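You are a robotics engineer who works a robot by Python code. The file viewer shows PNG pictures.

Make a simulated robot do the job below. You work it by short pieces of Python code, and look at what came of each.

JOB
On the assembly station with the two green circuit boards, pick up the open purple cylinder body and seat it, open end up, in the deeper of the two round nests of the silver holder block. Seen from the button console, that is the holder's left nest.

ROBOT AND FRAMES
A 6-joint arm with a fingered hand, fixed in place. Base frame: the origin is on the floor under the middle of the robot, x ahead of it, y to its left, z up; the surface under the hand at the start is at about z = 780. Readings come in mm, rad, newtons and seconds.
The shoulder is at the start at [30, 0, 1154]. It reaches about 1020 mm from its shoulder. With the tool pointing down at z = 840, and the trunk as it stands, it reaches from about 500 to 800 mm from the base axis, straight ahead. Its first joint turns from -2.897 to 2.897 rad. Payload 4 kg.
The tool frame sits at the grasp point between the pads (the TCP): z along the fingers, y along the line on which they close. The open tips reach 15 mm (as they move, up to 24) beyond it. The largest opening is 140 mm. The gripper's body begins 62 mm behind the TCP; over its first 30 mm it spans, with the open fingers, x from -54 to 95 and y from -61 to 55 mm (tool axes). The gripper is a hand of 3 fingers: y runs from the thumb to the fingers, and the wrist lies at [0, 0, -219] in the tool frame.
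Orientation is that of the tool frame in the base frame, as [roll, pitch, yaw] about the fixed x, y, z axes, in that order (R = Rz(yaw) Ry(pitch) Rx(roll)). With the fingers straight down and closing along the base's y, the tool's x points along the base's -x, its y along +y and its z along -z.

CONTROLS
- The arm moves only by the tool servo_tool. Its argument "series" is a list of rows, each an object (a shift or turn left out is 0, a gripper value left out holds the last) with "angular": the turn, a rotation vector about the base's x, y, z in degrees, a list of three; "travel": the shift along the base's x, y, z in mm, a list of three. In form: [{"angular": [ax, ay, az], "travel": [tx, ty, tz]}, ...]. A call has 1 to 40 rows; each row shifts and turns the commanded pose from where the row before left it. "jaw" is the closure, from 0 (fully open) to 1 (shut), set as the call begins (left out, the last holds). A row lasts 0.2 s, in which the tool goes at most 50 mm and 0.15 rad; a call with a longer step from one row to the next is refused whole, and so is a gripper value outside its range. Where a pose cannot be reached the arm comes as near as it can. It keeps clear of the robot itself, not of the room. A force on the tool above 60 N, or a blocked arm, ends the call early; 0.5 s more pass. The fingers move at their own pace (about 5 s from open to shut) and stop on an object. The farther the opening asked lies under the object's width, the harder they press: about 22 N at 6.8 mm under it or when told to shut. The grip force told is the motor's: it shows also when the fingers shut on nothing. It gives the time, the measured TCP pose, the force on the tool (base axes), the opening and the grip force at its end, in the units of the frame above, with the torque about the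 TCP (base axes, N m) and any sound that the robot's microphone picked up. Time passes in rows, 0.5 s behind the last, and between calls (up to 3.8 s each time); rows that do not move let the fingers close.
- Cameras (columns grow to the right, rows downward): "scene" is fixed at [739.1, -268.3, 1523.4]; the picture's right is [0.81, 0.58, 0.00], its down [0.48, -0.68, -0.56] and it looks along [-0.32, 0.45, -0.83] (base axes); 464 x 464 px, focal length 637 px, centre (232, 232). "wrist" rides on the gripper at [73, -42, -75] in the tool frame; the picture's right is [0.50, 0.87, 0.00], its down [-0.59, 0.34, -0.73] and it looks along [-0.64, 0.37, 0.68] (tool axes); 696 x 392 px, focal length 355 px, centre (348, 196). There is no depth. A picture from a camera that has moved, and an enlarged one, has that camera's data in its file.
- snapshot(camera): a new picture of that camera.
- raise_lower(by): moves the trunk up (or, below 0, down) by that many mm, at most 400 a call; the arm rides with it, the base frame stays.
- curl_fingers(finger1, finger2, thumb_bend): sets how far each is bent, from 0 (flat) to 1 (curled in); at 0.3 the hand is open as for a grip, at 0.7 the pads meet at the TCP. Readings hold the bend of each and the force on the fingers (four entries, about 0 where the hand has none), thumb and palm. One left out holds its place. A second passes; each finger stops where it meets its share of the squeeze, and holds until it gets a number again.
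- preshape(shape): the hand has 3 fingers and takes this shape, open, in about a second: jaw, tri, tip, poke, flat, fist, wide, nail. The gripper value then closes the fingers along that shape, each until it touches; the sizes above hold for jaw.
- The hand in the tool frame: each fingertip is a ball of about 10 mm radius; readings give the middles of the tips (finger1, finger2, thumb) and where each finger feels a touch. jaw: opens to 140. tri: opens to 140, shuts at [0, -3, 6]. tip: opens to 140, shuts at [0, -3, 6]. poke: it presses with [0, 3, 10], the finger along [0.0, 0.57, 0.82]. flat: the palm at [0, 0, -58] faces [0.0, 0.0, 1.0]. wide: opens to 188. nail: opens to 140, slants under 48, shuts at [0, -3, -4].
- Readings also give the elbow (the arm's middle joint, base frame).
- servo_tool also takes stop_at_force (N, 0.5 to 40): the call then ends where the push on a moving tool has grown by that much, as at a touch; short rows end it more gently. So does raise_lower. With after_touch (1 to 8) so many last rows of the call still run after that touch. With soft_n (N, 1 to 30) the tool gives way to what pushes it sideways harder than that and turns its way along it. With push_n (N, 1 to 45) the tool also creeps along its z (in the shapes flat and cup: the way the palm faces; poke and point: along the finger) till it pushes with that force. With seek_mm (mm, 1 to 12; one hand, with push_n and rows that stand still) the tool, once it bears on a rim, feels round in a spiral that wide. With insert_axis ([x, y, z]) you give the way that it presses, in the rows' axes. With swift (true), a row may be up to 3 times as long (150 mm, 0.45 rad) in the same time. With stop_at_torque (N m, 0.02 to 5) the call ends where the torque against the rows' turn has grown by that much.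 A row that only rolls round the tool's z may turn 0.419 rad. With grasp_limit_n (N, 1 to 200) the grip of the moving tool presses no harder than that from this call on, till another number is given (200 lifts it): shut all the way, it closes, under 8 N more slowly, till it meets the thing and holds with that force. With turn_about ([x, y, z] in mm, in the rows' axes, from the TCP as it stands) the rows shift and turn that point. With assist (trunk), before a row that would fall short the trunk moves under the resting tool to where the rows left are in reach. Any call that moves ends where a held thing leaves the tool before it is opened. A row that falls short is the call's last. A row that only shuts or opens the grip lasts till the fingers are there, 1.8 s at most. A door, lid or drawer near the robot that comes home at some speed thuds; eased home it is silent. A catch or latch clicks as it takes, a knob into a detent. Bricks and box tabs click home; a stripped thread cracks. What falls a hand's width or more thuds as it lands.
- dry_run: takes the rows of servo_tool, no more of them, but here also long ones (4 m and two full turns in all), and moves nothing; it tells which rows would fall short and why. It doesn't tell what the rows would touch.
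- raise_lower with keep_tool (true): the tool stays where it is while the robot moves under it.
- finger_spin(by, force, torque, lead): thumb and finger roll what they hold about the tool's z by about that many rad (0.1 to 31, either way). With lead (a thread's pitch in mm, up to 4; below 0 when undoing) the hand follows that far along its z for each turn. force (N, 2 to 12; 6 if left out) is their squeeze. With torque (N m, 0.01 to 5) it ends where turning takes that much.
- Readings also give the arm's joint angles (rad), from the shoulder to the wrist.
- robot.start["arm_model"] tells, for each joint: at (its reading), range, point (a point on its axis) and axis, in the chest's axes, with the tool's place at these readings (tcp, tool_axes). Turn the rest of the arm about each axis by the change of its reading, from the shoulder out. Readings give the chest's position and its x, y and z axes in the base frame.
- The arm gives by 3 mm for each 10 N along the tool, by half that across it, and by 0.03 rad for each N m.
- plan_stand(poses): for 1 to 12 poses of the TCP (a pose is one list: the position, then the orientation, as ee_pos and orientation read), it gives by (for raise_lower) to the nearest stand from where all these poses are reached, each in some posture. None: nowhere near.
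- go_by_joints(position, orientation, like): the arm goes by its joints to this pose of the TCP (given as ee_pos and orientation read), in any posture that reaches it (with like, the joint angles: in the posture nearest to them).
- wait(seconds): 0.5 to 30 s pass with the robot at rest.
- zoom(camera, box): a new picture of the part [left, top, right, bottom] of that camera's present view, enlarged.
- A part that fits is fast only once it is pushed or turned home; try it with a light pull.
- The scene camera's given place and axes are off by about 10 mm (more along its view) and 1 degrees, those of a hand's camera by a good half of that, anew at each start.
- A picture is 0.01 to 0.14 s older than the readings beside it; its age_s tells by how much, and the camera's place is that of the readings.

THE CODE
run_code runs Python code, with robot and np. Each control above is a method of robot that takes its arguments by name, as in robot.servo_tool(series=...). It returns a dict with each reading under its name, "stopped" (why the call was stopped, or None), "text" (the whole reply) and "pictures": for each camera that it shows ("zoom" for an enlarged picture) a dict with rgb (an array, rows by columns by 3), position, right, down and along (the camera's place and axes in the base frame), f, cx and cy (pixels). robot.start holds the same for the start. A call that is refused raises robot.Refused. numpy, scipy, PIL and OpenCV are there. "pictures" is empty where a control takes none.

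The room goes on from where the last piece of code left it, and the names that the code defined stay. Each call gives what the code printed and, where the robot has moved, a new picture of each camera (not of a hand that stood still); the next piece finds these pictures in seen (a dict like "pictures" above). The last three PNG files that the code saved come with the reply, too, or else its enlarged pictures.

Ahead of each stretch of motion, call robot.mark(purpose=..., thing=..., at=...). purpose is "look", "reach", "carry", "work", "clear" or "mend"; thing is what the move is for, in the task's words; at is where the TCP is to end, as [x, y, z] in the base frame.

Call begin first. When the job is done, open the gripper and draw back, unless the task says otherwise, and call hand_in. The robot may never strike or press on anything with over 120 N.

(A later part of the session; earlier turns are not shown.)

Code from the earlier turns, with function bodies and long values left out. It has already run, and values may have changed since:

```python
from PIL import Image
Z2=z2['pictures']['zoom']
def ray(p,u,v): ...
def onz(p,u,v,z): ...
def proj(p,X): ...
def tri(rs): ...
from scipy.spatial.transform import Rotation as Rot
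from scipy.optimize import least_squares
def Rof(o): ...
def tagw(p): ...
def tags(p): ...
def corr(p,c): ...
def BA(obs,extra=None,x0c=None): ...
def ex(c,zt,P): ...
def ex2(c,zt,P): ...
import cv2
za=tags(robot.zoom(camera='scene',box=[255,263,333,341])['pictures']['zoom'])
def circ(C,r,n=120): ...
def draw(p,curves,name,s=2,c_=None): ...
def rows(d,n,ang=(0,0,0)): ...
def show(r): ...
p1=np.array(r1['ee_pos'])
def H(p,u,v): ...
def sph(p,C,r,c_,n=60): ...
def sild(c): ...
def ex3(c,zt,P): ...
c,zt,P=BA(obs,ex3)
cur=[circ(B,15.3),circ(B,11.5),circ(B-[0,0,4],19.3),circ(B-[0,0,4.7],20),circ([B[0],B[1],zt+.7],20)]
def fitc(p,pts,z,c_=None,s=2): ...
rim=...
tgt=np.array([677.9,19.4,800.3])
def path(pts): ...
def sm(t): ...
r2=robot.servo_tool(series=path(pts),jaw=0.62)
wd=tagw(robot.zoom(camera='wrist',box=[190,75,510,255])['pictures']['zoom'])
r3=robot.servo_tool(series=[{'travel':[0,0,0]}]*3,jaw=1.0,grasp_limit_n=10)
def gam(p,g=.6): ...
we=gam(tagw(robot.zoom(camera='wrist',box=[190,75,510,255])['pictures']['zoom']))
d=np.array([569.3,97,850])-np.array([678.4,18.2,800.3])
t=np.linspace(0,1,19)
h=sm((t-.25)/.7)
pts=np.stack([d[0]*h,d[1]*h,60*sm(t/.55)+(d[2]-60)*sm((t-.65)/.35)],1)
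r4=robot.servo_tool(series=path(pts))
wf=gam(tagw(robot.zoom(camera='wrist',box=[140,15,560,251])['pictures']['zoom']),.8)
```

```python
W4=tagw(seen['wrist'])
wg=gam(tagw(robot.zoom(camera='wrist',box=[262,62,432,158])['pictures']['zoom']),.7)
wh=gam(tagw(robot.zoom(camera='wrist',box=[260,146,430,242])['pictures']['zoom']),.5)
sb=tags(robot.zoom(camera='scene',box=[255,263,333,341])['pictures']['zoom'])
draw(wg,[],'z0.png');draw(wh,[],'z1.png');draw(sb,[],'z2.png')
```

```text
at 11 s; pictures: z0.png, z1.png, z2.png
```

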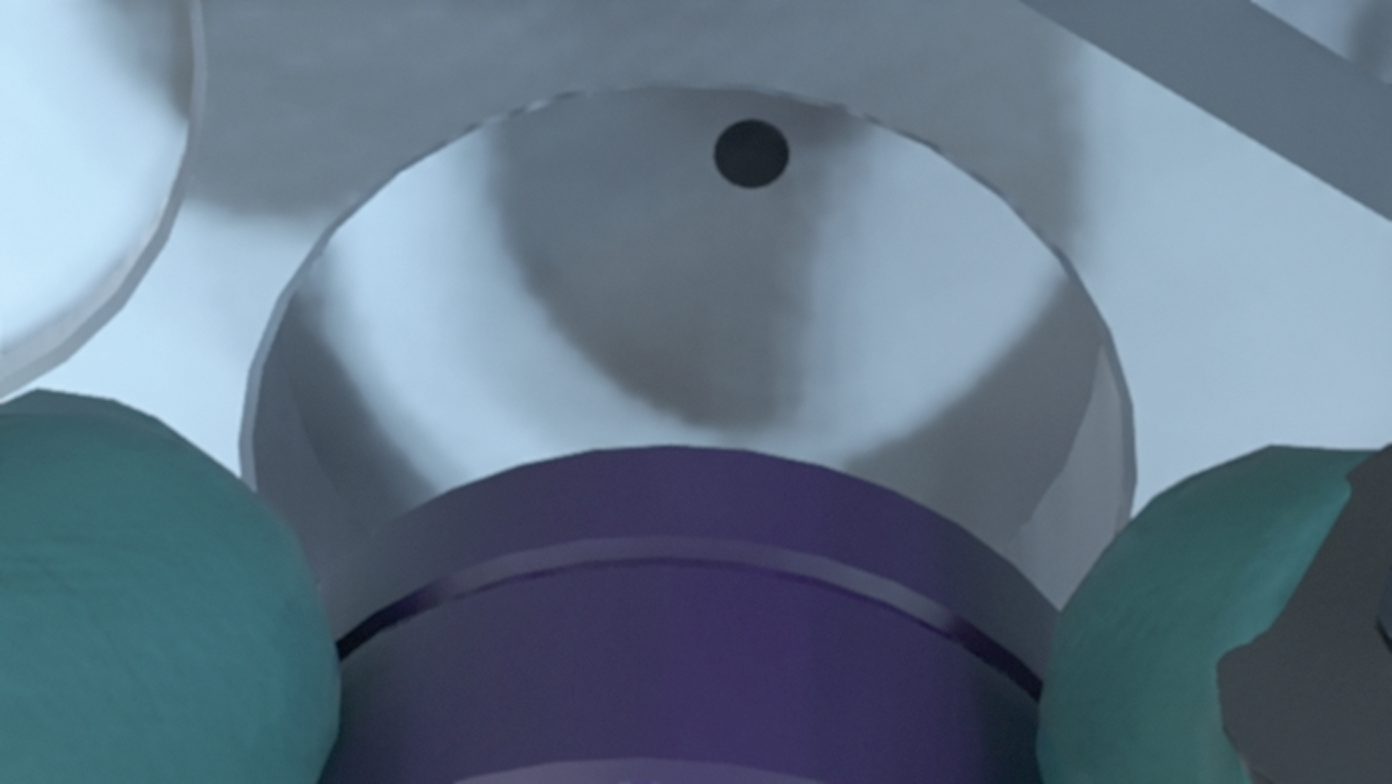

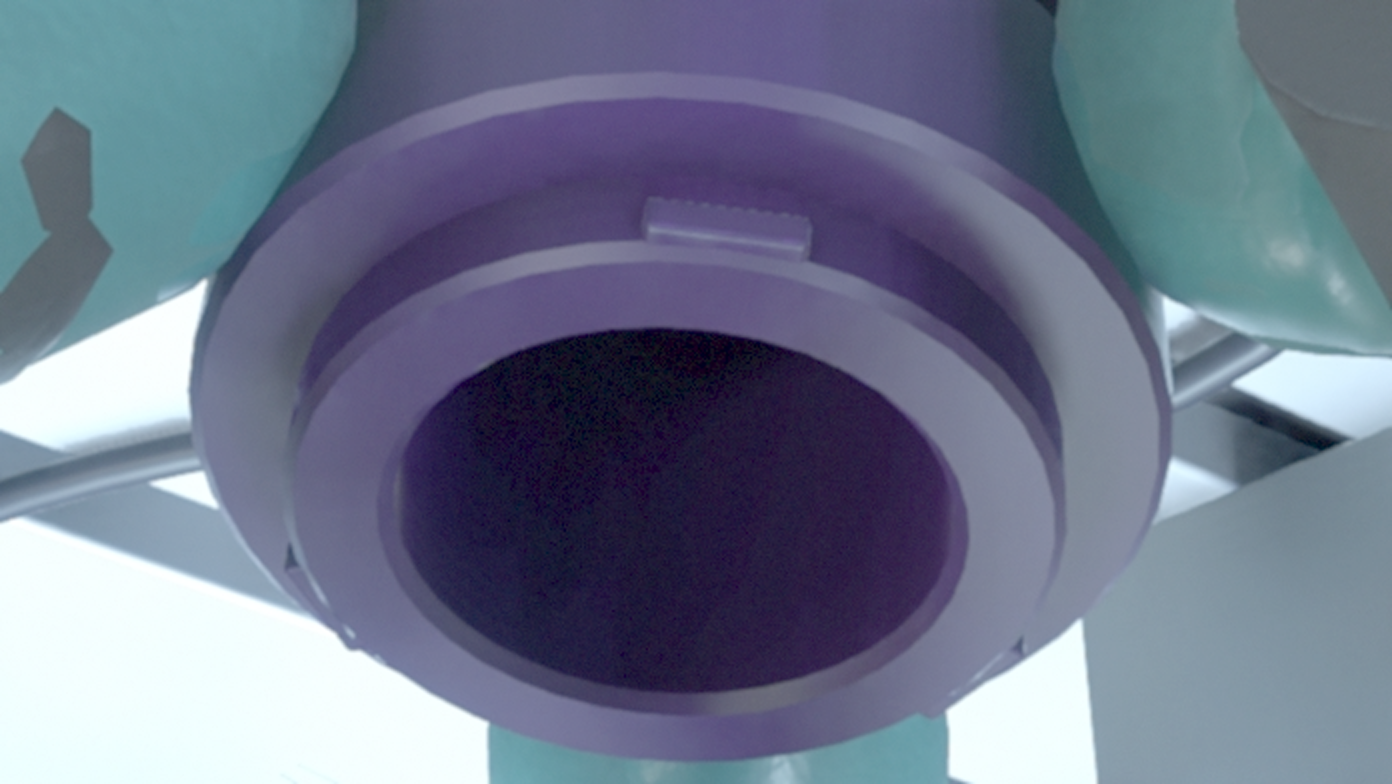

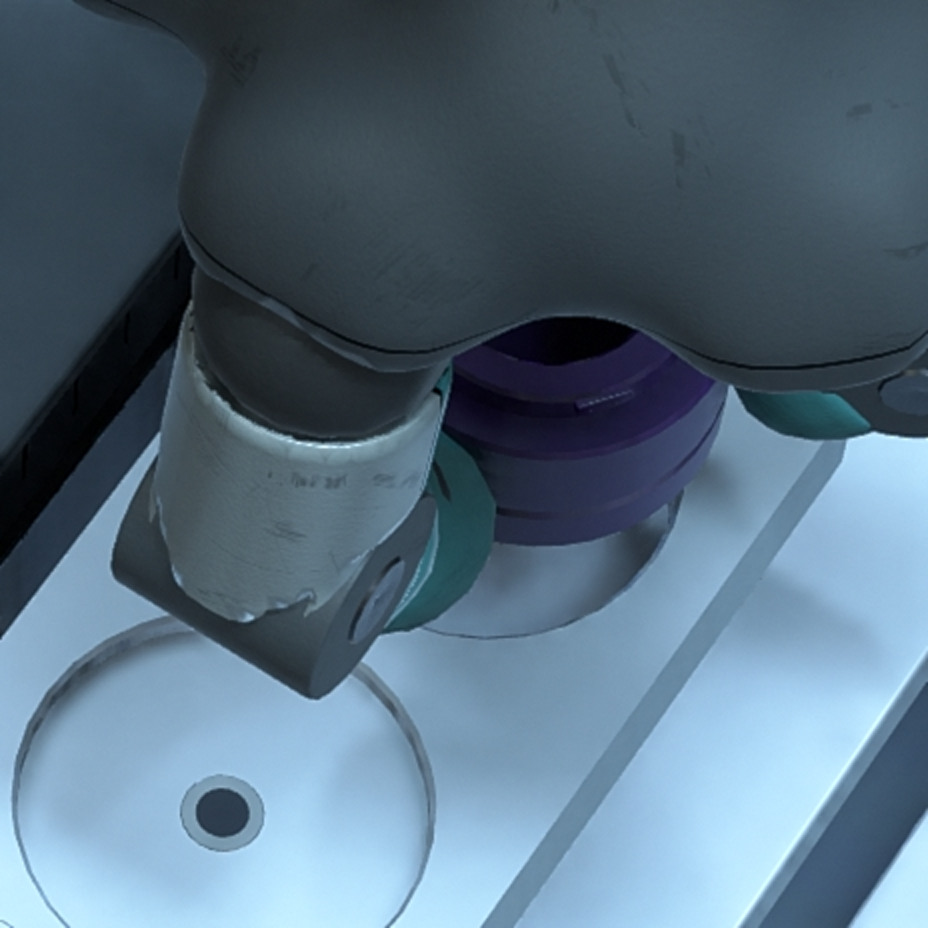

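```python
rimw=[(238,450),(247,370),(281,295),(332,224),(405,166),(490,120),(580,93),(680,85),(845,104),(935,145),(1005,195),(1070,260),(1112,335),(1134,410),(1136,490)]
for z in (808,810,811,812,814): print(z,fitc(wg,rimw,z),fitc(za,rim,z))
print('floor hole',tri([ray(corr(za,c),368/2,479/2),ray(corr(wg,c),751.5/2,153.5/2)]))
print('shallow hole',tri([ray(corr(za,c),222/2,812/2),ray(corr(wf,c),284/2,146/2)]))
print('corner',tri([ray(corr(za,c),393/2,124/2),ray(corr(wf,c),1034/2,286/2)]))
# dims from the first scene view
def E(pts): return [(200+u/2,200+v/2) for u,v in pts]
print('bore top',fitc(Z2,E([(530,208),(700,268),(797,460),(740,610),(580,677),(400,612),(311,420),(370,268)]),802.4))
print('collar top',fitc(Z2,E([(530,137),(700,185),(873,470),(580,750),(400,700),(238,420),(330,205)]),802.4))
for z in (797,798): print('shoulder out',fitc(Z2,E([(590,880),(400,843),(230,712),(131,430),(790,812),(915,660),(953,510)]),z))
for z in (778,779): print('bottom',fitc(Z2,E([(550,1006),(90,580),(700,975),(800,895),(400,990)]),z))
bore=[(378,500),(400,430),(470,368),(660,326),(800,350),(910,415),(969,530),(940,620),(850,688),(700,715),(560,697),(440,625)]
shout=[(190,400),(660,72),(500,92),(350,150),(850,95),(1000,165),(1110,262),(1173,425)]
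bot=[(690,445),(560,457),(450,490),(370,535),(800,460),(900,495),(1000,558),(1050,603)]
for z in (848,849,850,851,852): print(z,fitc(wh,bore,z),fitc(wh,shout,z-4.7),fitc(wg,bot,z-24))
bs=[(500,543),(560,545),(620,530),(670,503),(705,462)]
ss=[(500,455),(560,461),(620,449),(680,418),(712,385)]
for z in (848,850,852): print(z,fitc(sb,ss,z-4.7),fitc(sb,bs,z-24))
```

```text
808 (array([572.46,  96.77,  22.43]), np.float64(0.15)) (array([568.65,  97.23,  21.75]), np.float64(0.14))
810 (array([571.21,  96.07,  22.06]), np.float64(0.14)) (array([569.09,  96.23,  21.69]), np.float64(0.14))
811 (array([570.59,  95.72,  21.87]), np.float64(0.14)) (array([569.31,  95.73,  21.66]), np.float64(0.14))
812 (array([569.96,  95.37,  21.69]), np.float64(0.14)) (array([569.53,  95.23,  21.63]), np.float64(0.14))
814 (array([568.71,  94.67,  21.31]), np.float64(0.14)) (array([569.97,  94.24,  21.56]), np.float64(0.14))
floor hole (array([558.70911514,  92.23739553, 799.25729301]), [np.float64(0.05833106263778916), np.float64(0.05833106263779516)])
shallow hole (array([569.30730241,  46.35280749, 809.42439549]), [np.float64(0.14388489485655223), np.float64(0.14388489485650266)])
corner (array([540.90492395, 124.0235526 , 812.4392094 ]), [np.float64(0.14748866689064857), np.float64(0.14748866689053744)])
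bore top (array([677.84,  19.59,  11.73]), np.float64(0.1))
collar top (array([677.9 ,  19.61,  15.3 ]), np.float64(0.09))
shoulder out (array([677.75,  19.77,  19.86]), np.float64(0.22))
shoulder out (array([677.82,  19.38,  19.83]), np.float64(0.22))
bottom (array([678.07,  19.71,  19.96]), np.float64(0.18))
bottom (array([678.13,  19.33,  19.94]), np.float64(0.18))
848 (array([580.34, 100.35,  12.79]), np.float64(0.56)) (array([579.82, 100.09,  21.35]), np.float64(0.26)) (array([578.62,  99.83,  21.18]), np.float64(0.08))
849 (array([579.31,  99.78,  12.63]), np.float64(0.56)) (array([578.84,  99.55,  21.1 ]), np.float64(0.26)) (array([577.84,  99.4 ,  20.98]), np.float64(0.08))
850 (array([578.27,  99.21,  12.47]), np.float64(0.55)) (array([577.87,  99.02,  20.85]), np.float64(0.25)) (array([577.06,  98.97,  20.78]), np.float64(0.08))
851 (array([577.24,  98.64,  12.31]), np.float64(0.54)) (array([576.9 ,  98.48,  20.6 ]), np.float64(0.25)) (array([576.28,  98.53,  20.57]), np.float64(0.08))
852 (array([576.21,  98.08,  12.15]), np.float64(0.54)) (array([575.93,  97.95,  20.35]), np.float64(0.25)) (array([575.5 ,  98.1 ,  20.37]), np.float64(0.08))
848 (array([570.93, 100.05,  20.78]), np.float64(0.07)) (array([570.9 , 100.92,  21.09]), np.float64(0.12))
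850 (array([571.38,  98.99,  20.72]), np.float64(0.07)) (array([571.34,  99.89,  21.03]), np.float64(0.12))
852 (array([571.84,  97.94,  20.66]), np.float64(0.07)) (array([571.78,  98.86,  20.97]), np.float64(0.12))
at 11 s; pictures: none, as the robot has not moved
```

```python
def bodyfit(sets,x0,free=False):
    def res(x):
        R=Rot.from_rotvec([x[3],x[4],0]).as_matrix();out=[]
        for p,pts,h,r in sets:
            q=corr(p,c)
            for u,v in pts:
                o,d=ray(q,u/2,v/2);o=R.T@(o-x[:3]);d=R.T@d
                X=o+d*(h-o[2])/d[2];out.append(np.hypot(X[0],X[1])-r)
        return np.array(out)
    s=least_squares(res,np.r_[x0,0,0],loss='soft_l1',f_scale=.2)
    R=Rot.from_rotvec([s.x[3],s.x[4],0]).as_matrix()
    print('top',s.x[:3].round(2),'tilt',np.degrees(s.x[3:]).round(2),'bottom',(s.x[:3]-R[:,2]*24.8).round(2),'rms',s.fun.std().round(3))
    print(s.fun.round(2))
    return s.x[:3],R
sets=[(wh,bore,0,11.73),(wh,shout,-4.8,19.85),(wg,bot,-24,19.85),(sb,ss,-4.8,19.85),(sb,bs,-24,19.85)]
bodyfit(sets[:3],[573,97,854])
T,RB=bodyfit(sets,[573,97,854])
def bc(T,RB): return [T+circ([0,0,h],r)@RB.T for h,r in ((0,11.73),(0,15.3),(-4.8,19.85),(-24,19.85))]
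N=np.array([569.7,95.2,812.3])
draw(wf,bc(T,RB)+[circ(N,21.63)],'z0.png');draw(sb,bc(T,RB)+[circ(N,21.63)],'z1.png')
```

```text
top [573.81  96.67 854.37] tilt [1.94 0.87] bottom [573.44  97.51 829.58] rms 0.102
[-0.05  0.1   0.14  0.05  0.04 -0.05 -0.06  0.06  0.19 -0.04  0.06 -0.28
  0.01 -0.04 -0.17 -0.15  0.15 -0.04 -0.07  0.03  0.07 -0.02  0.05  0.11
  0.05 -0.02 -0.11 -0.04]
top [573.52  96.53 854.71] tilt [1.69 0.58] bottom [573.27  97.27 829.92] rms 0.143
[-0.08  0.12  0.19  0.05  0.01 -0.11 -0.13 -0.01  0.09 -0.2  -0.12 -0.41
 -0.1  -0.09 -0.2  -0.16  0.07 -0.14 -0.17 -0.04  0.01 -0.09 -0.04  0.01
 -0.   -0.06 -0.13 -0.04  0.14 -0.03 -0.33 -0.33 -0.35  0.19  0.   -0.11
  0.14  0.08]
at 11 s; pictures: z0.png, z1.png
```

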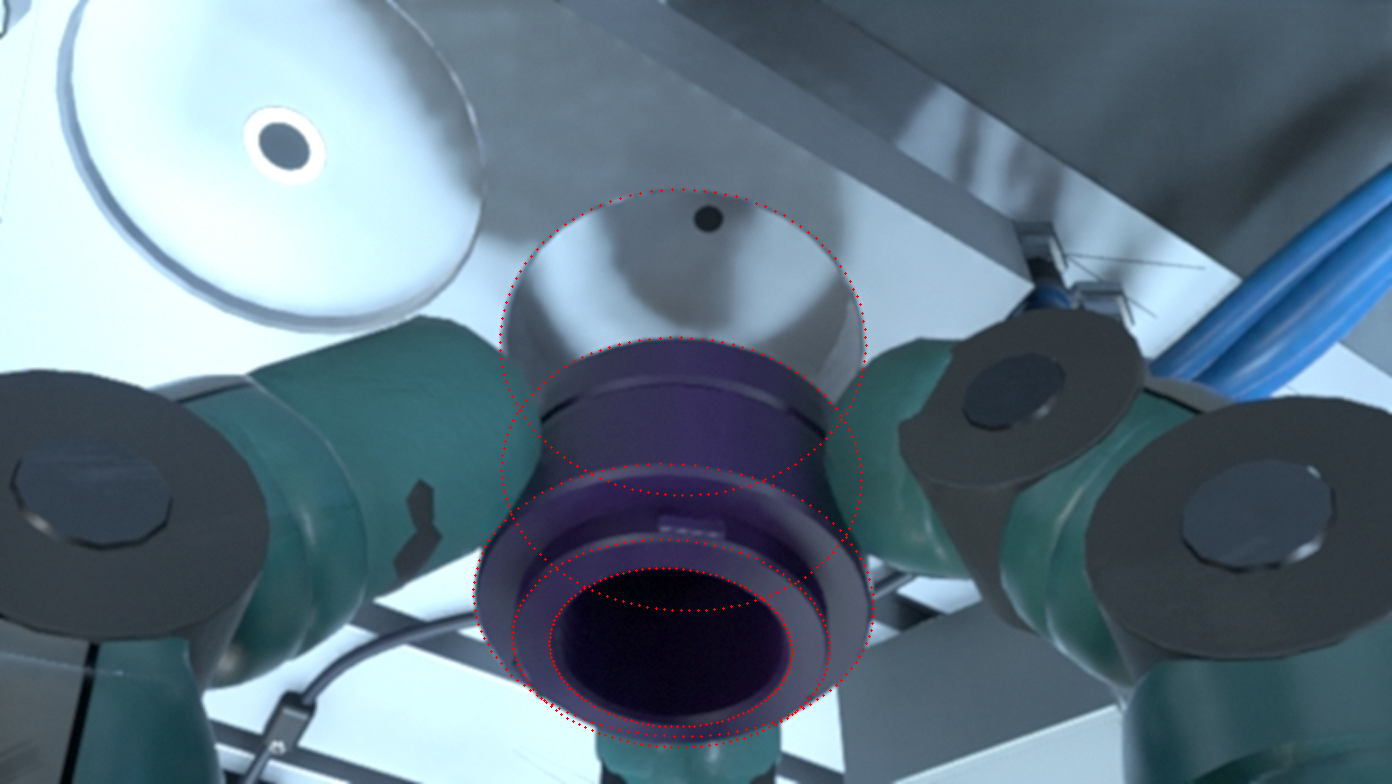

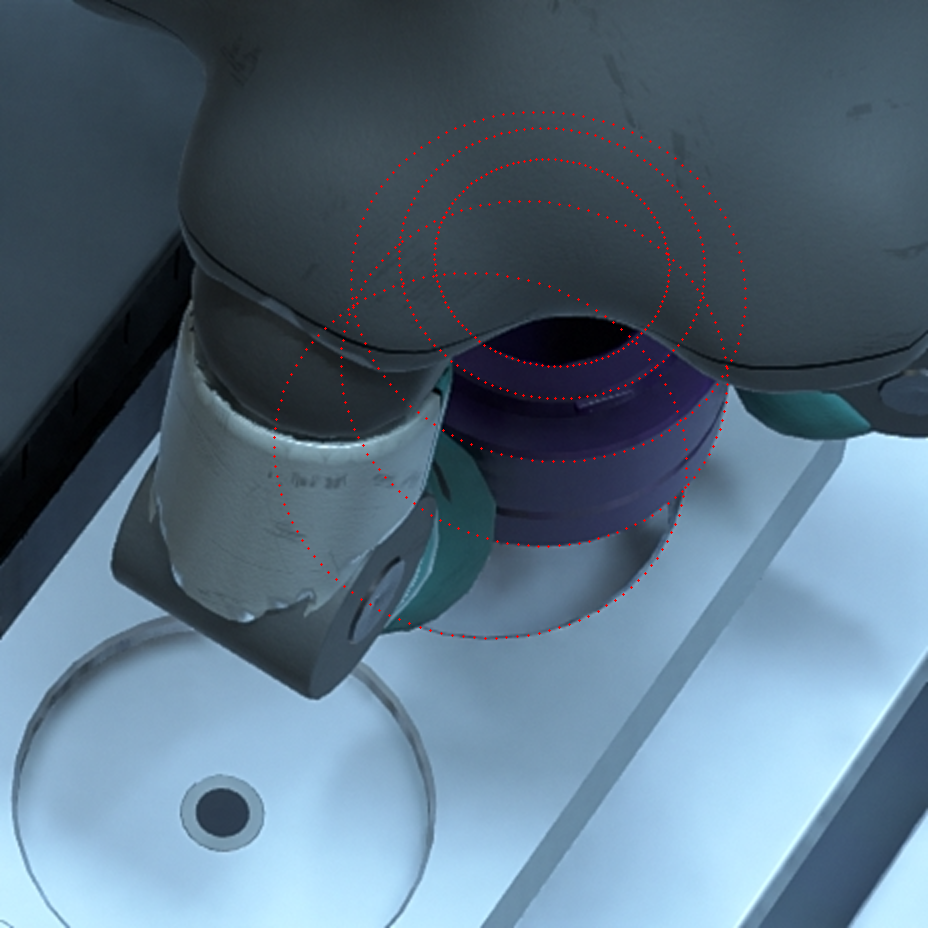

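```python
robot.mark(purpose='carry',thing='open purple cylinder body',at=[566.5,95.5,828])
r5=robot.servo_tool(series=rows([-3.6,-2.1,-15],5,[-1.7,-0.6,0]),turn_about=[2,0,-18],stop_at_force=4)
show(r5)
wi=gam(tagw(robot.zoom(camera='wrist',box=[262,85,432,181])['pictures']['zoom']),.7)
wj=gam(tagw(robot.zoom(camera='wrist',box=[260,146,430,242])['pictures']['zoom']),.5)
sc=gam(tags(robot.zoom(camera='scene',box=[255,263,333,341])['pictures']['zoom']),.7)
draw(wi,[],'z0.png');draw(wj,[],'z1.png');draw(sc,[],'z2.png')
```

```text
clock: 12.8
ee_pos: [566.2, 96.5, 832.4]
orientation: [-3.114, 0.01, 3.14]
force: [0.2, -0.2, -0.2]
wrist_torque: [0.0, -0.04, -0.01]
gripper_width: 34.5
grasp_force: 7.1
shape: jaw
bend: [0.61, 0.6, 0.6]
finger forces: [5.2, 6.7, 0.1, 0.0, 9.6, 0.0]
fingertips: [[23.5, 12.3, 5.3], [-24.0, 14.9, 5.1], [0.2, -29.0, 6.0]]
touch: [[16.0, 9.0, 5.7], [-18.4, 10.1, 4.8], [-1.8, -21.2, 6.3]]
joint angles: [-0.188, 0.979, 0.0, 2.709, -0.03, 1.567, -1.381]
elbow: [328.2, 55.2, 1357.9]
joints allow a turn about the tool's z of: [4.363, -1.571]
trunk travel left (down, up): [-153.0, 437.0]
chest position: [0.9, 0.5, 1153.6]
chest axes: [[1.0, 0.0, -0.0003], [0.0, 1.0, -0.0001], [0.0003, 0.0001, 1.0]]
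at 13 s; pictures: scene, wrist, z0.png, z1.png, z2.png
```

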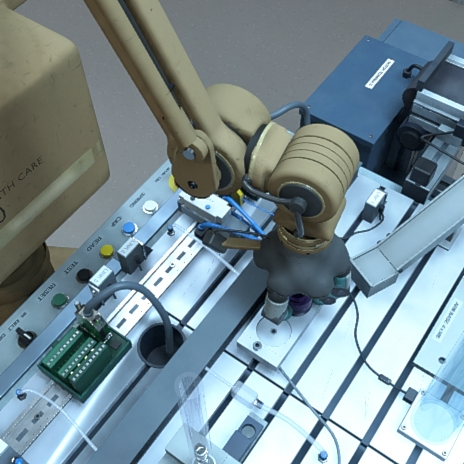

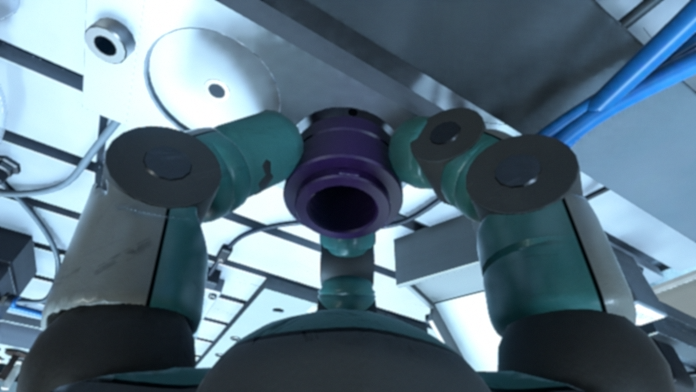

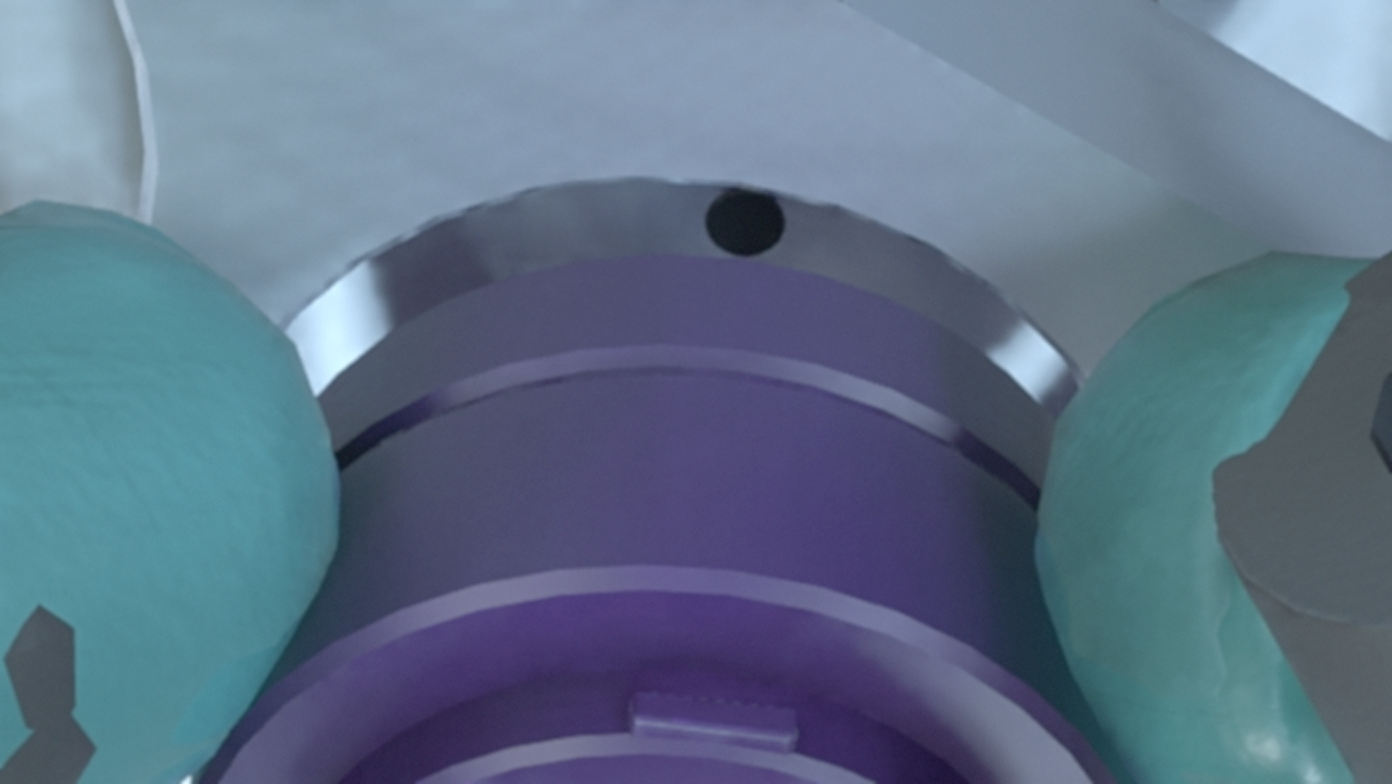

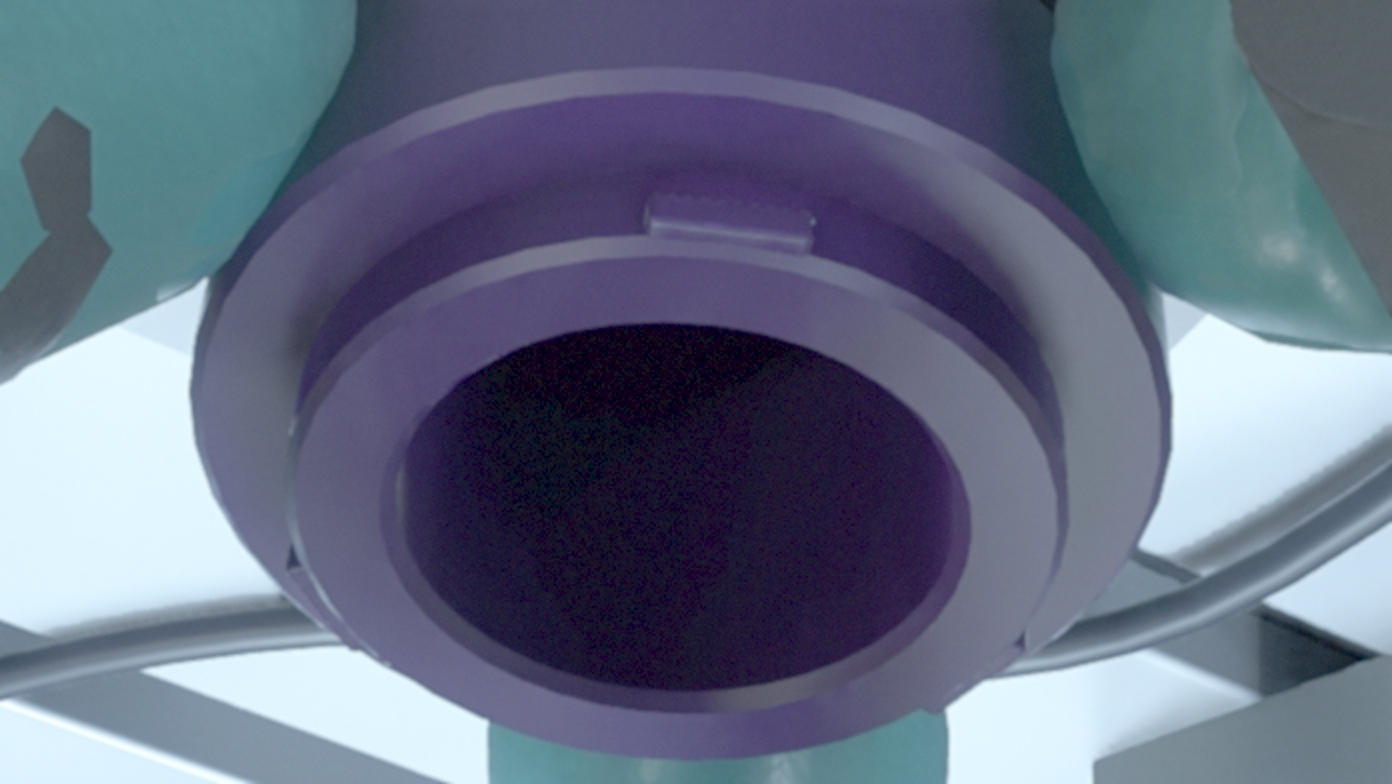

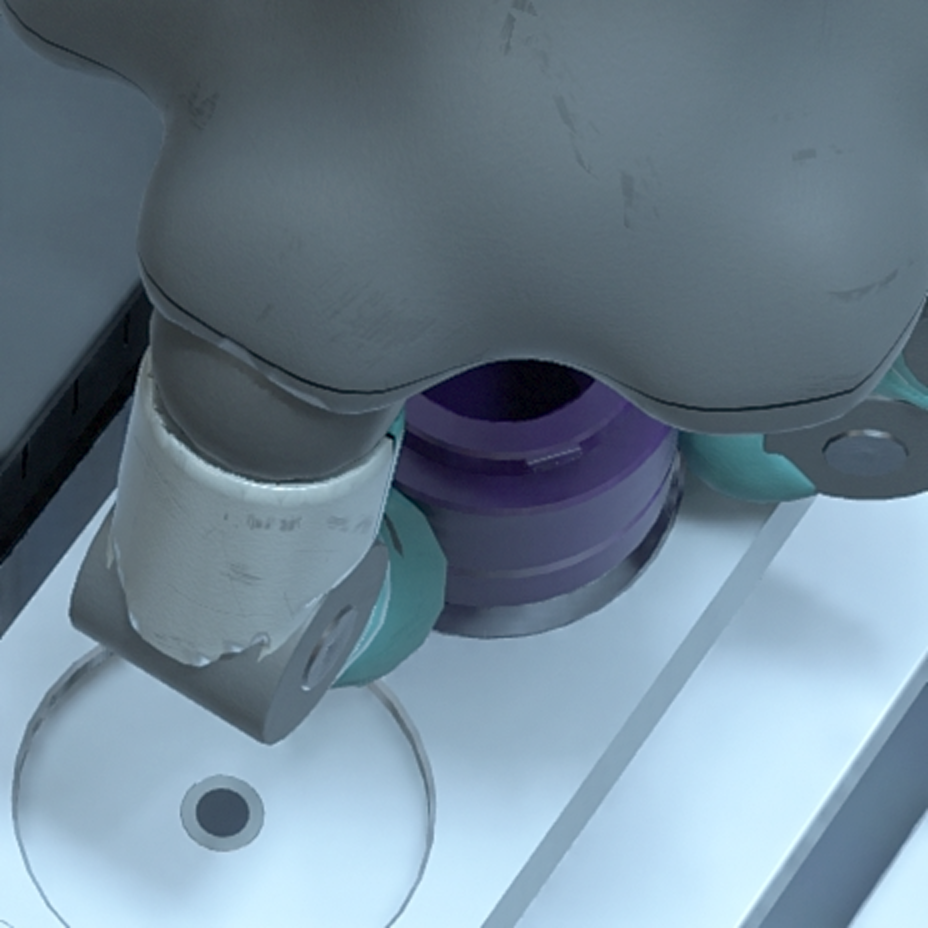

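```python
rim2=[(282,324),(352,262),(435,218),(530,189),(630,176),(835,203),(930,243),(1005,298),(1068,355)]
print(fitc(wi,rim2,812.3))
bore2=[(u+2,v-3.5) for u,v in bore];sh2=[(u+.5,v-4) for u,v in shout]
bot2=[(690,254),(560,266),(450,299),(370,346),(322,394),(800,270),(900,304),(985,357),(1050,412)]
ss2=[(450,512),(500,518),(560,509),(620,480),(665,436)]
bs2=[(450,603),(495,606),(550,598),(600,575),(645,538),(668,495)]
sets=[(wj,bore2,0,11.73),(wj,sh2,-4.8,19.85),(wi,bot2,-24,19.85),(sc,ss2,-4.8,19.85),(sc,bs2,-24,19.85)]
bodyfit(sets[:3],[570,96,839]);T,RB=bodyfit(sets,[570,96,839])
print('floor hole',tri([ray(corr(za,c),368/2,479/2),ray(corr(wi,c),745/2,221/2)]),onz(corr(wi,c),745/2,221/2,799.26))
```

```text
(array([568.54,  95.47,  21.17]), np.float64(0.13))
top [569.15  96.66 838.24] tilt [0.26 0.16] bottom [569.08  96.77 813.44] rms 0.103
[-0.07  0.08  0.13  0.03  0.03 -0.04 -0.02  0.1   0.21 -0.05  0.04 -0.3
  0.06 -0.03 -0.15 -0.11  0.15 -0.05 -0.08  0.02  0.09  0.01  0.1   0.09
 -0.05  0.01 -0.02 -0.17 -0.04]
top [569.37  96.72 837.95] tilt [-0.07 -0.19] bottom [569.45  96.69 813.15] rms 0.209
[-0.08  0.07  0.09 -0.06 -0.06 -0.09  0.05  0.26  0.4   0.07  0.08 -0.31
  0.01 -0.07 -0.16 -0.1   0.1  -0.08 -0.05  0.17  0.15  0.04  0.09  0.05
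 -0.12  0.1   0.11 -0.01  0.15  0.51  0.27 -0.13 -0.46 -0.43  0.58  0.34
  0.2   0.01  0.19  0.07]
floor hole (array([558.49405094,  92.85748198, 798.28541839]), [np.float64(0.19358873846189908), np.float64(0.19358873846187416)]) [558.00533666  92.74704734 799.26      ]
at 13 s; pictures: none, as the robot has not moved
```

```python
robot.mark(purpose='carry',thing='open purple cylinder body',at=[566.3,95.6,826])
r6=robot.servo_tool(series=[{'travel':[0.1,-0.8,-1.0]}]+[{'travel':[0,0,-1.2]}]*8,stop_at_force=3)
show(r6)
wk=gam(tagw(robot.zoom(camera='wrist',box=[190,75,510,255])['pictures']['zoom']),.7)
sd=gam(tags(robot.zoom(camera='scene',box=[255,263,333,341])['pictures']['zoom']),.7)
draw(wk,[],'z0.png');draw(sd,[],'z1.png')
```

```text
clock: 14.3
ee_pos: [566.2, 95.3, 830.5]
orientation: [-3.114, 0.008, -3.141]
force: [-0.6, -0.2, 2.1]
wrist_torque: [0.05, 0.04, -0.01]
gripper_width: 34.6
grasp_force: 8.1
shape: jaw
bend: [0.61, 0.6, 0.6]
finger forces: [8.6, 6.9, 0.0, 0.0, 10.0, 0.0]
fingertips: [[22.8, 12.9, 5.6], [-24.0, 14.9, 5.1], [0.2, -29.0, 6.0]]
touch: [[16.3, 10.3, 7.1], [-18.2, 10.3, 5.3], [-0.8, -20.8, 6.7]]
joint angles: [-0.188, 0.984, 0.0, 2.712, -0.028, 1.569, -1.382]
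elbow: [328.1, 56.0, 1351.3]
joints allow a turn about the tool's z of: [4.363, -1.571]
trunk travel left (down, up): [-153.0, 437.0]
chest position: [0.7, 0.5, 1153.6]
chest axes: [[1.0, 0.0, -0.0002], [0.0, 1.0, -0.0001], [0.0002, 0.0001, 1.0]]
stopped in row 5: the force on the tool changed by as much as was asked; the commanded pose now lies on the row's line, as far along as the tool got
at 14 s; pictures: scene, wrist, z0.png, z1.png
```

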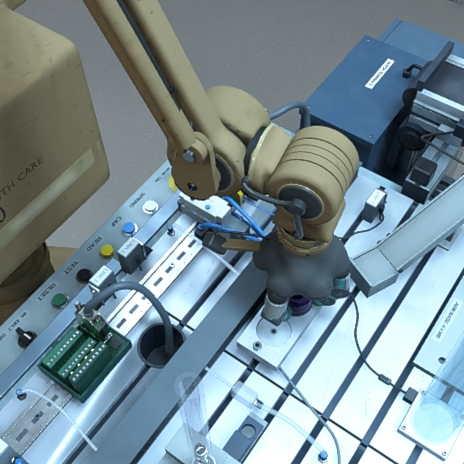

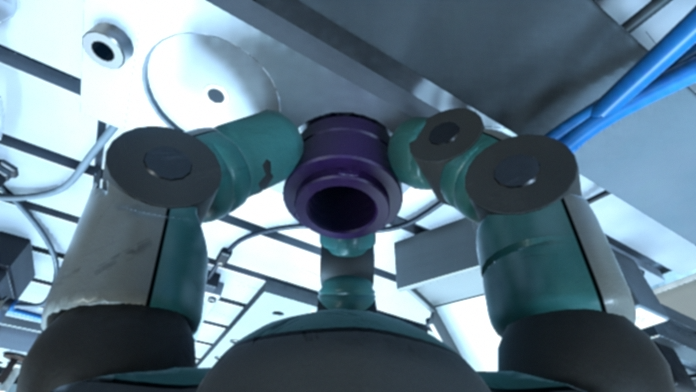

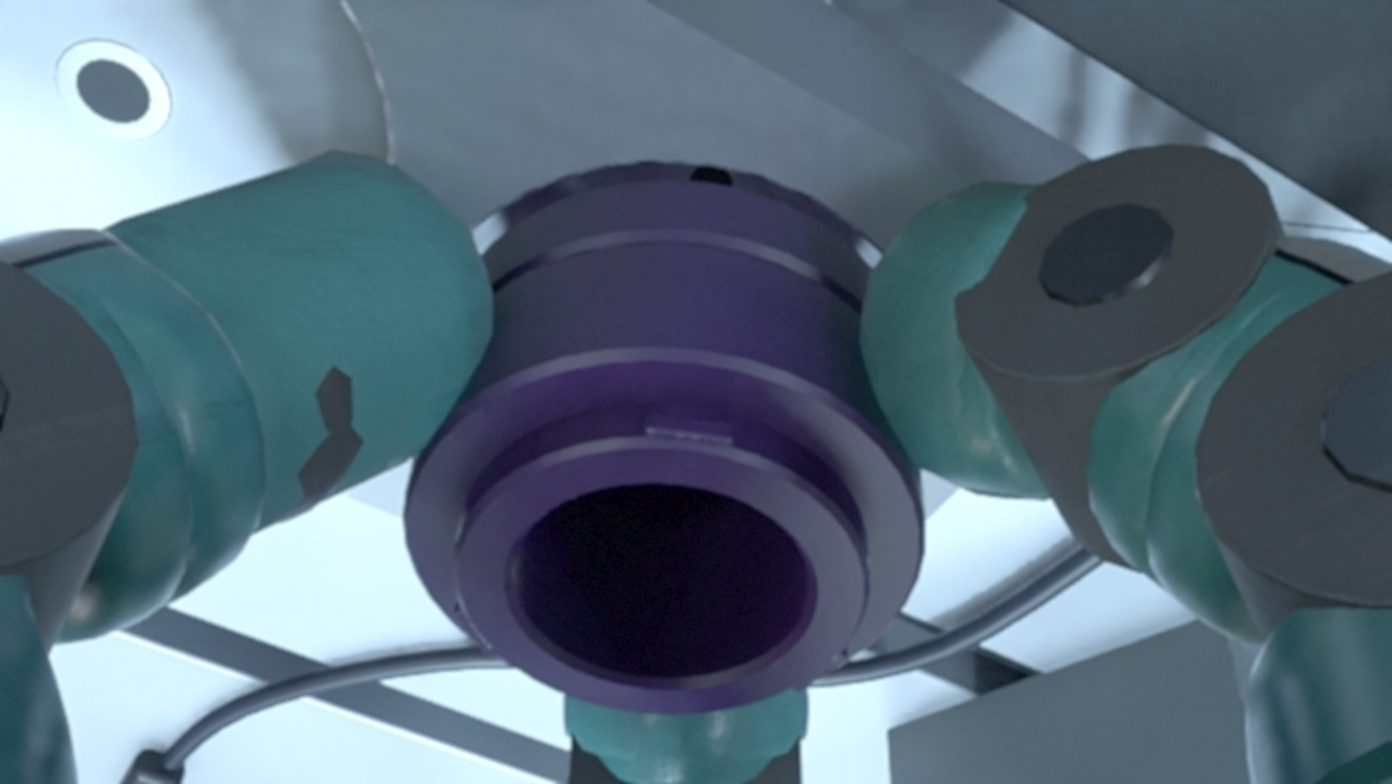

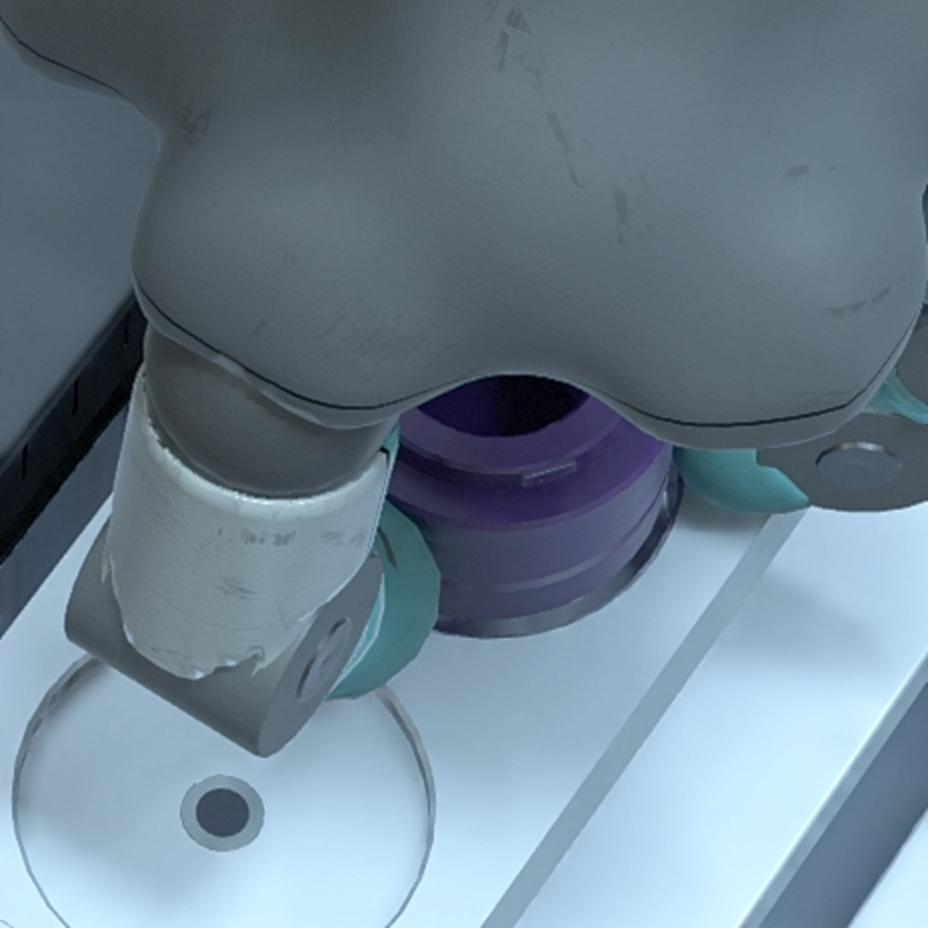

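```python
wl=gam(tagw(robot.zoom(camera='wrist',box=[280,100,410,173])['pictures']['zoom']),.6)
wm=gam(tagw(robot.zoom(camera='wrist',box=[260,146,430,242])['pictures']['zoom']),.5)
draw(wl,[],'z0.png');draw(wm,[],'z1.png')
Image.fromarray(cv2.resize(sd['rgb'][170:350,180:360],None,fx=6,fy=6,interpolation=cv2.INTER_CUBIC)).save('z2.png')
```

```text
at 14 s; pictures: z0.png, z1.png, z2.png
```

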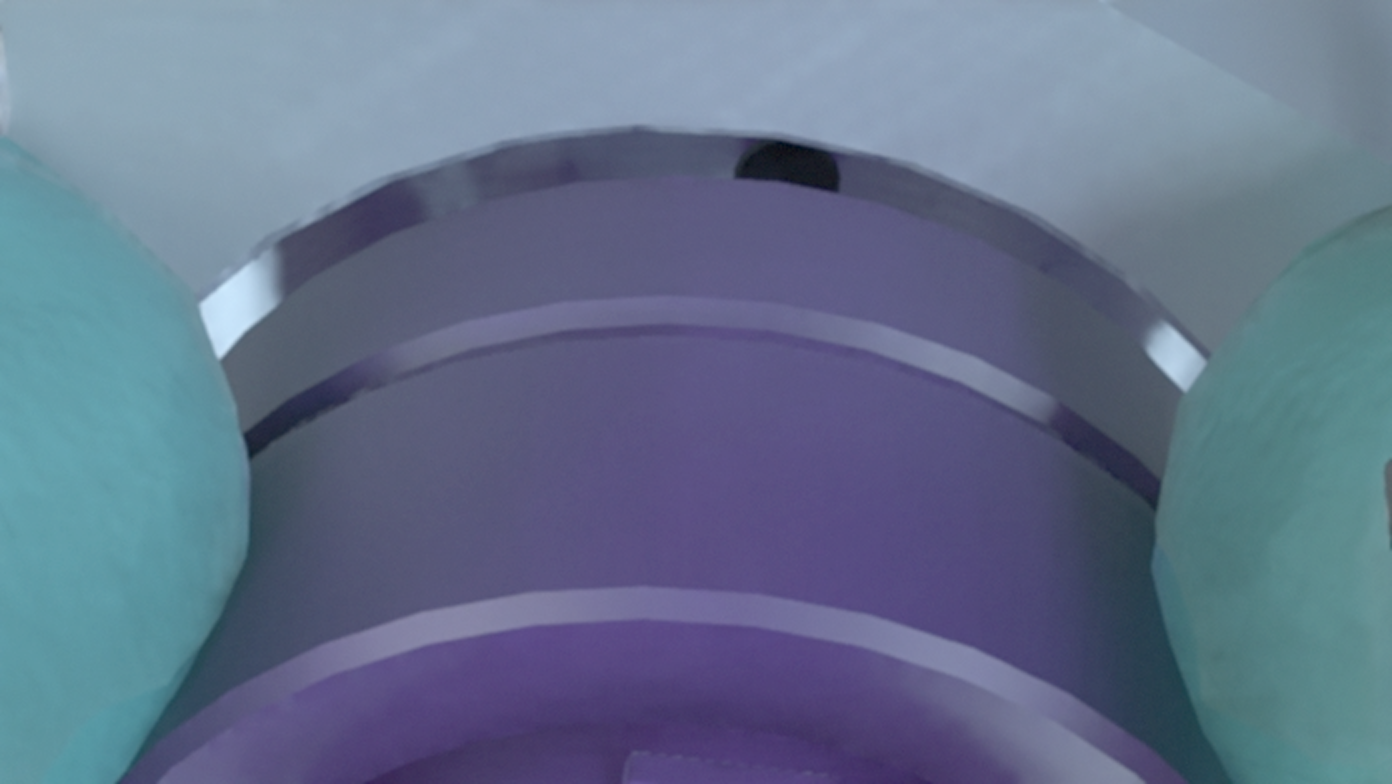

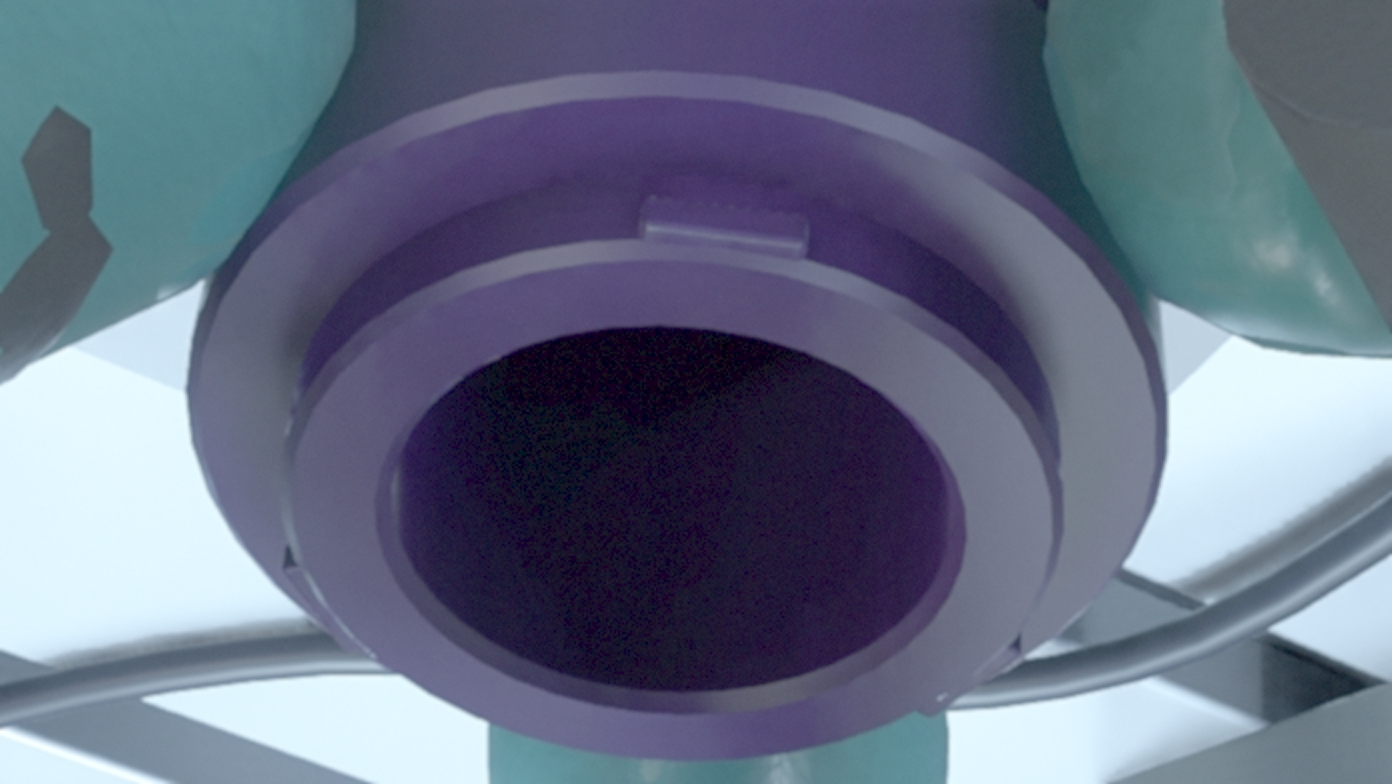

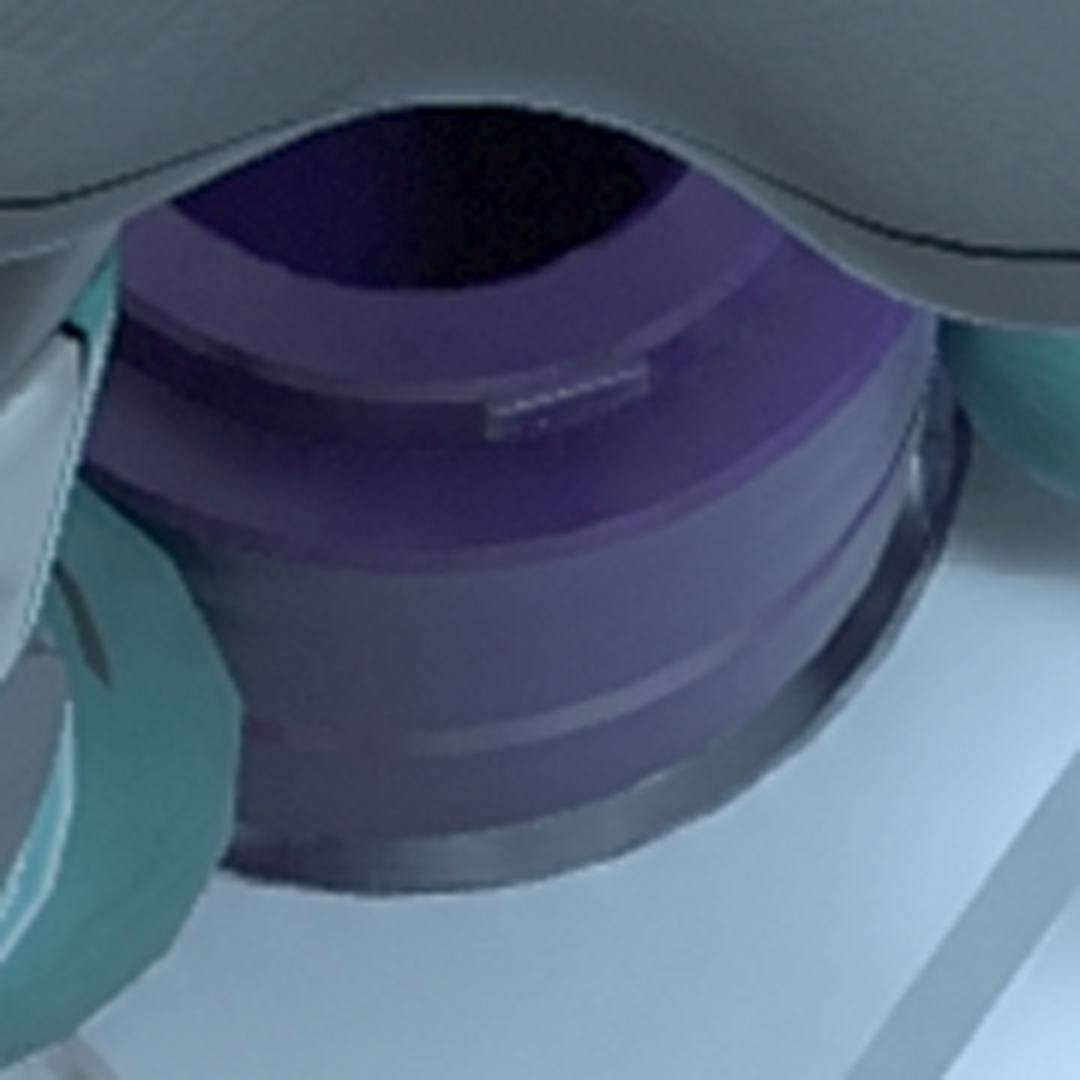

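```python
def F(pts): return [(360+u/3,340+v/3) for u,v in pts]
rw=[(200,303),(262,244),(370,186),(500,146),(640,126),(770,133),(895,161),(1015,207),(1120,275),(1205,352)]
bw=[(222,357),(290,294),(380,241),(480,203),(580,183),(690,177),(800,186),(900,211),(1040,272),(1145,347),(1185,392)]
rs_=F([(230,872),(380,895),(500,887),(610,860),(720,806),(810,737),(890,645),(945,545),(970,440)])
bs_=F([(245,820),(370,840),(500,828),(640,783),(760,707),(850,612),(895,530),(915,450)])
def rr(p,pts,C,r):
    q=corr(p,c);return [np.linalg.norm(onz(q,u/2,v/2,C[2])[:2]-C[:2])-r for u,v in pts]
def res(x):
    Nw=np.r_[x[0:2],811.5];Ns=np.r_[x[2:4],811.5]
    return np.array(rr(wl,rw,Nw,21.63)+rr(wl,bw,Nw+x[4:7],19.9)+rr(sd,rs_,Ns,21.63)+rr(sd,bs_,Ns+x[4:7],19.9))
s=least_squares(res,[569,95,569,95,0,0,0]);print(s.x.round(2),s.fun.round(2))
```

```text
[ 5.7042e+02  9.5560e+01  5.6945e+02  9.5530e+01 -2.1000e-01  2.9000e-01
  6.0000e-02] [-0.18  0.04  0.01 -0.03  0.08  0.05 -0.01  0.01 -0.08 -0.03  0.04  0.06
  0.02  0.02 -0.01 -0.03 -0.01 -0.06 -0.03  0.08  0.04 -0.12  0.06  0.09
  0.11  0.   -0.07 -0.07  0.01 -0.05 -0.1   0.07 -0.01 -0.04 -0.04  0.07
  0.09 -0.06]
at 14 s; pictures: none, as the robot has not moved
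```

```python
robot.mark(purpose='clear',thing='open purple cylinder body',at=[566.2,95.3,830.5])
r7=robot.servo_tool(series=[{'travel':[0,0,0]}]*2,jaw=0.70)
show(r7)
wn=gam(tagw(robot.zoom(camera='wrist',box=[230,85,460,215])['pictures']['zoom']),.6)
se=gam(tags(robot.zoom(camera='scene',box=[255,263,333,341])['pictures']['zoom']),.7)
Ts=np.array([569.8,95.5,799.4+24.8])
draw(wn,bc(Ts,np.eye(3))[:3],'z0.png');draw(se,bc(Ts,np.eye(3))[:3],'z1.png')
```

```text
clock: 15.6
ee_pos: [566.6, 95.3, 830.3]
orientation: [-3.114, 0.01, 3.14]
force: [0.6, -0.8, -0.5]
mean force: [0.12, -0.27, 1.1]
wrist_torque: [-0.01, 0.01, -0.01]
gripper_width: 44.5
grasp_force: 0.1
shape: jaw
bend: [0.59, 0.58, 0.57]
finger forces: [0.3, 0.0, 0.0, 0.1, 0.0, 0.0]
fingertips: [[26.5, 14.1, 4.9], [-27.9, 15.8, 5.1], [0.0, -33.0, 5.0]]
touch: [[20.3, 18.8, 17.5], -, -]
joint angles: [-0.188, 0.984, 0.0, 2.712, -0.03, 1.567, -1.382]
elbow: [328.1, 56.0, 1351.3]
joints allow a turn about the tool's z of: [4.363, -1.571]
trunk travel left (down, up): [-153.0, 437.0]
chest position: [0.8, 0.5, 1153.5]
chest axes: [[1.0, 0.0, -0.0003], [0.0, 1.0, -0.0001], [0.0003, 0.0001, 1.0]]
at 16 s; pictures: scene, wrist, z0.png, z1.png
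```

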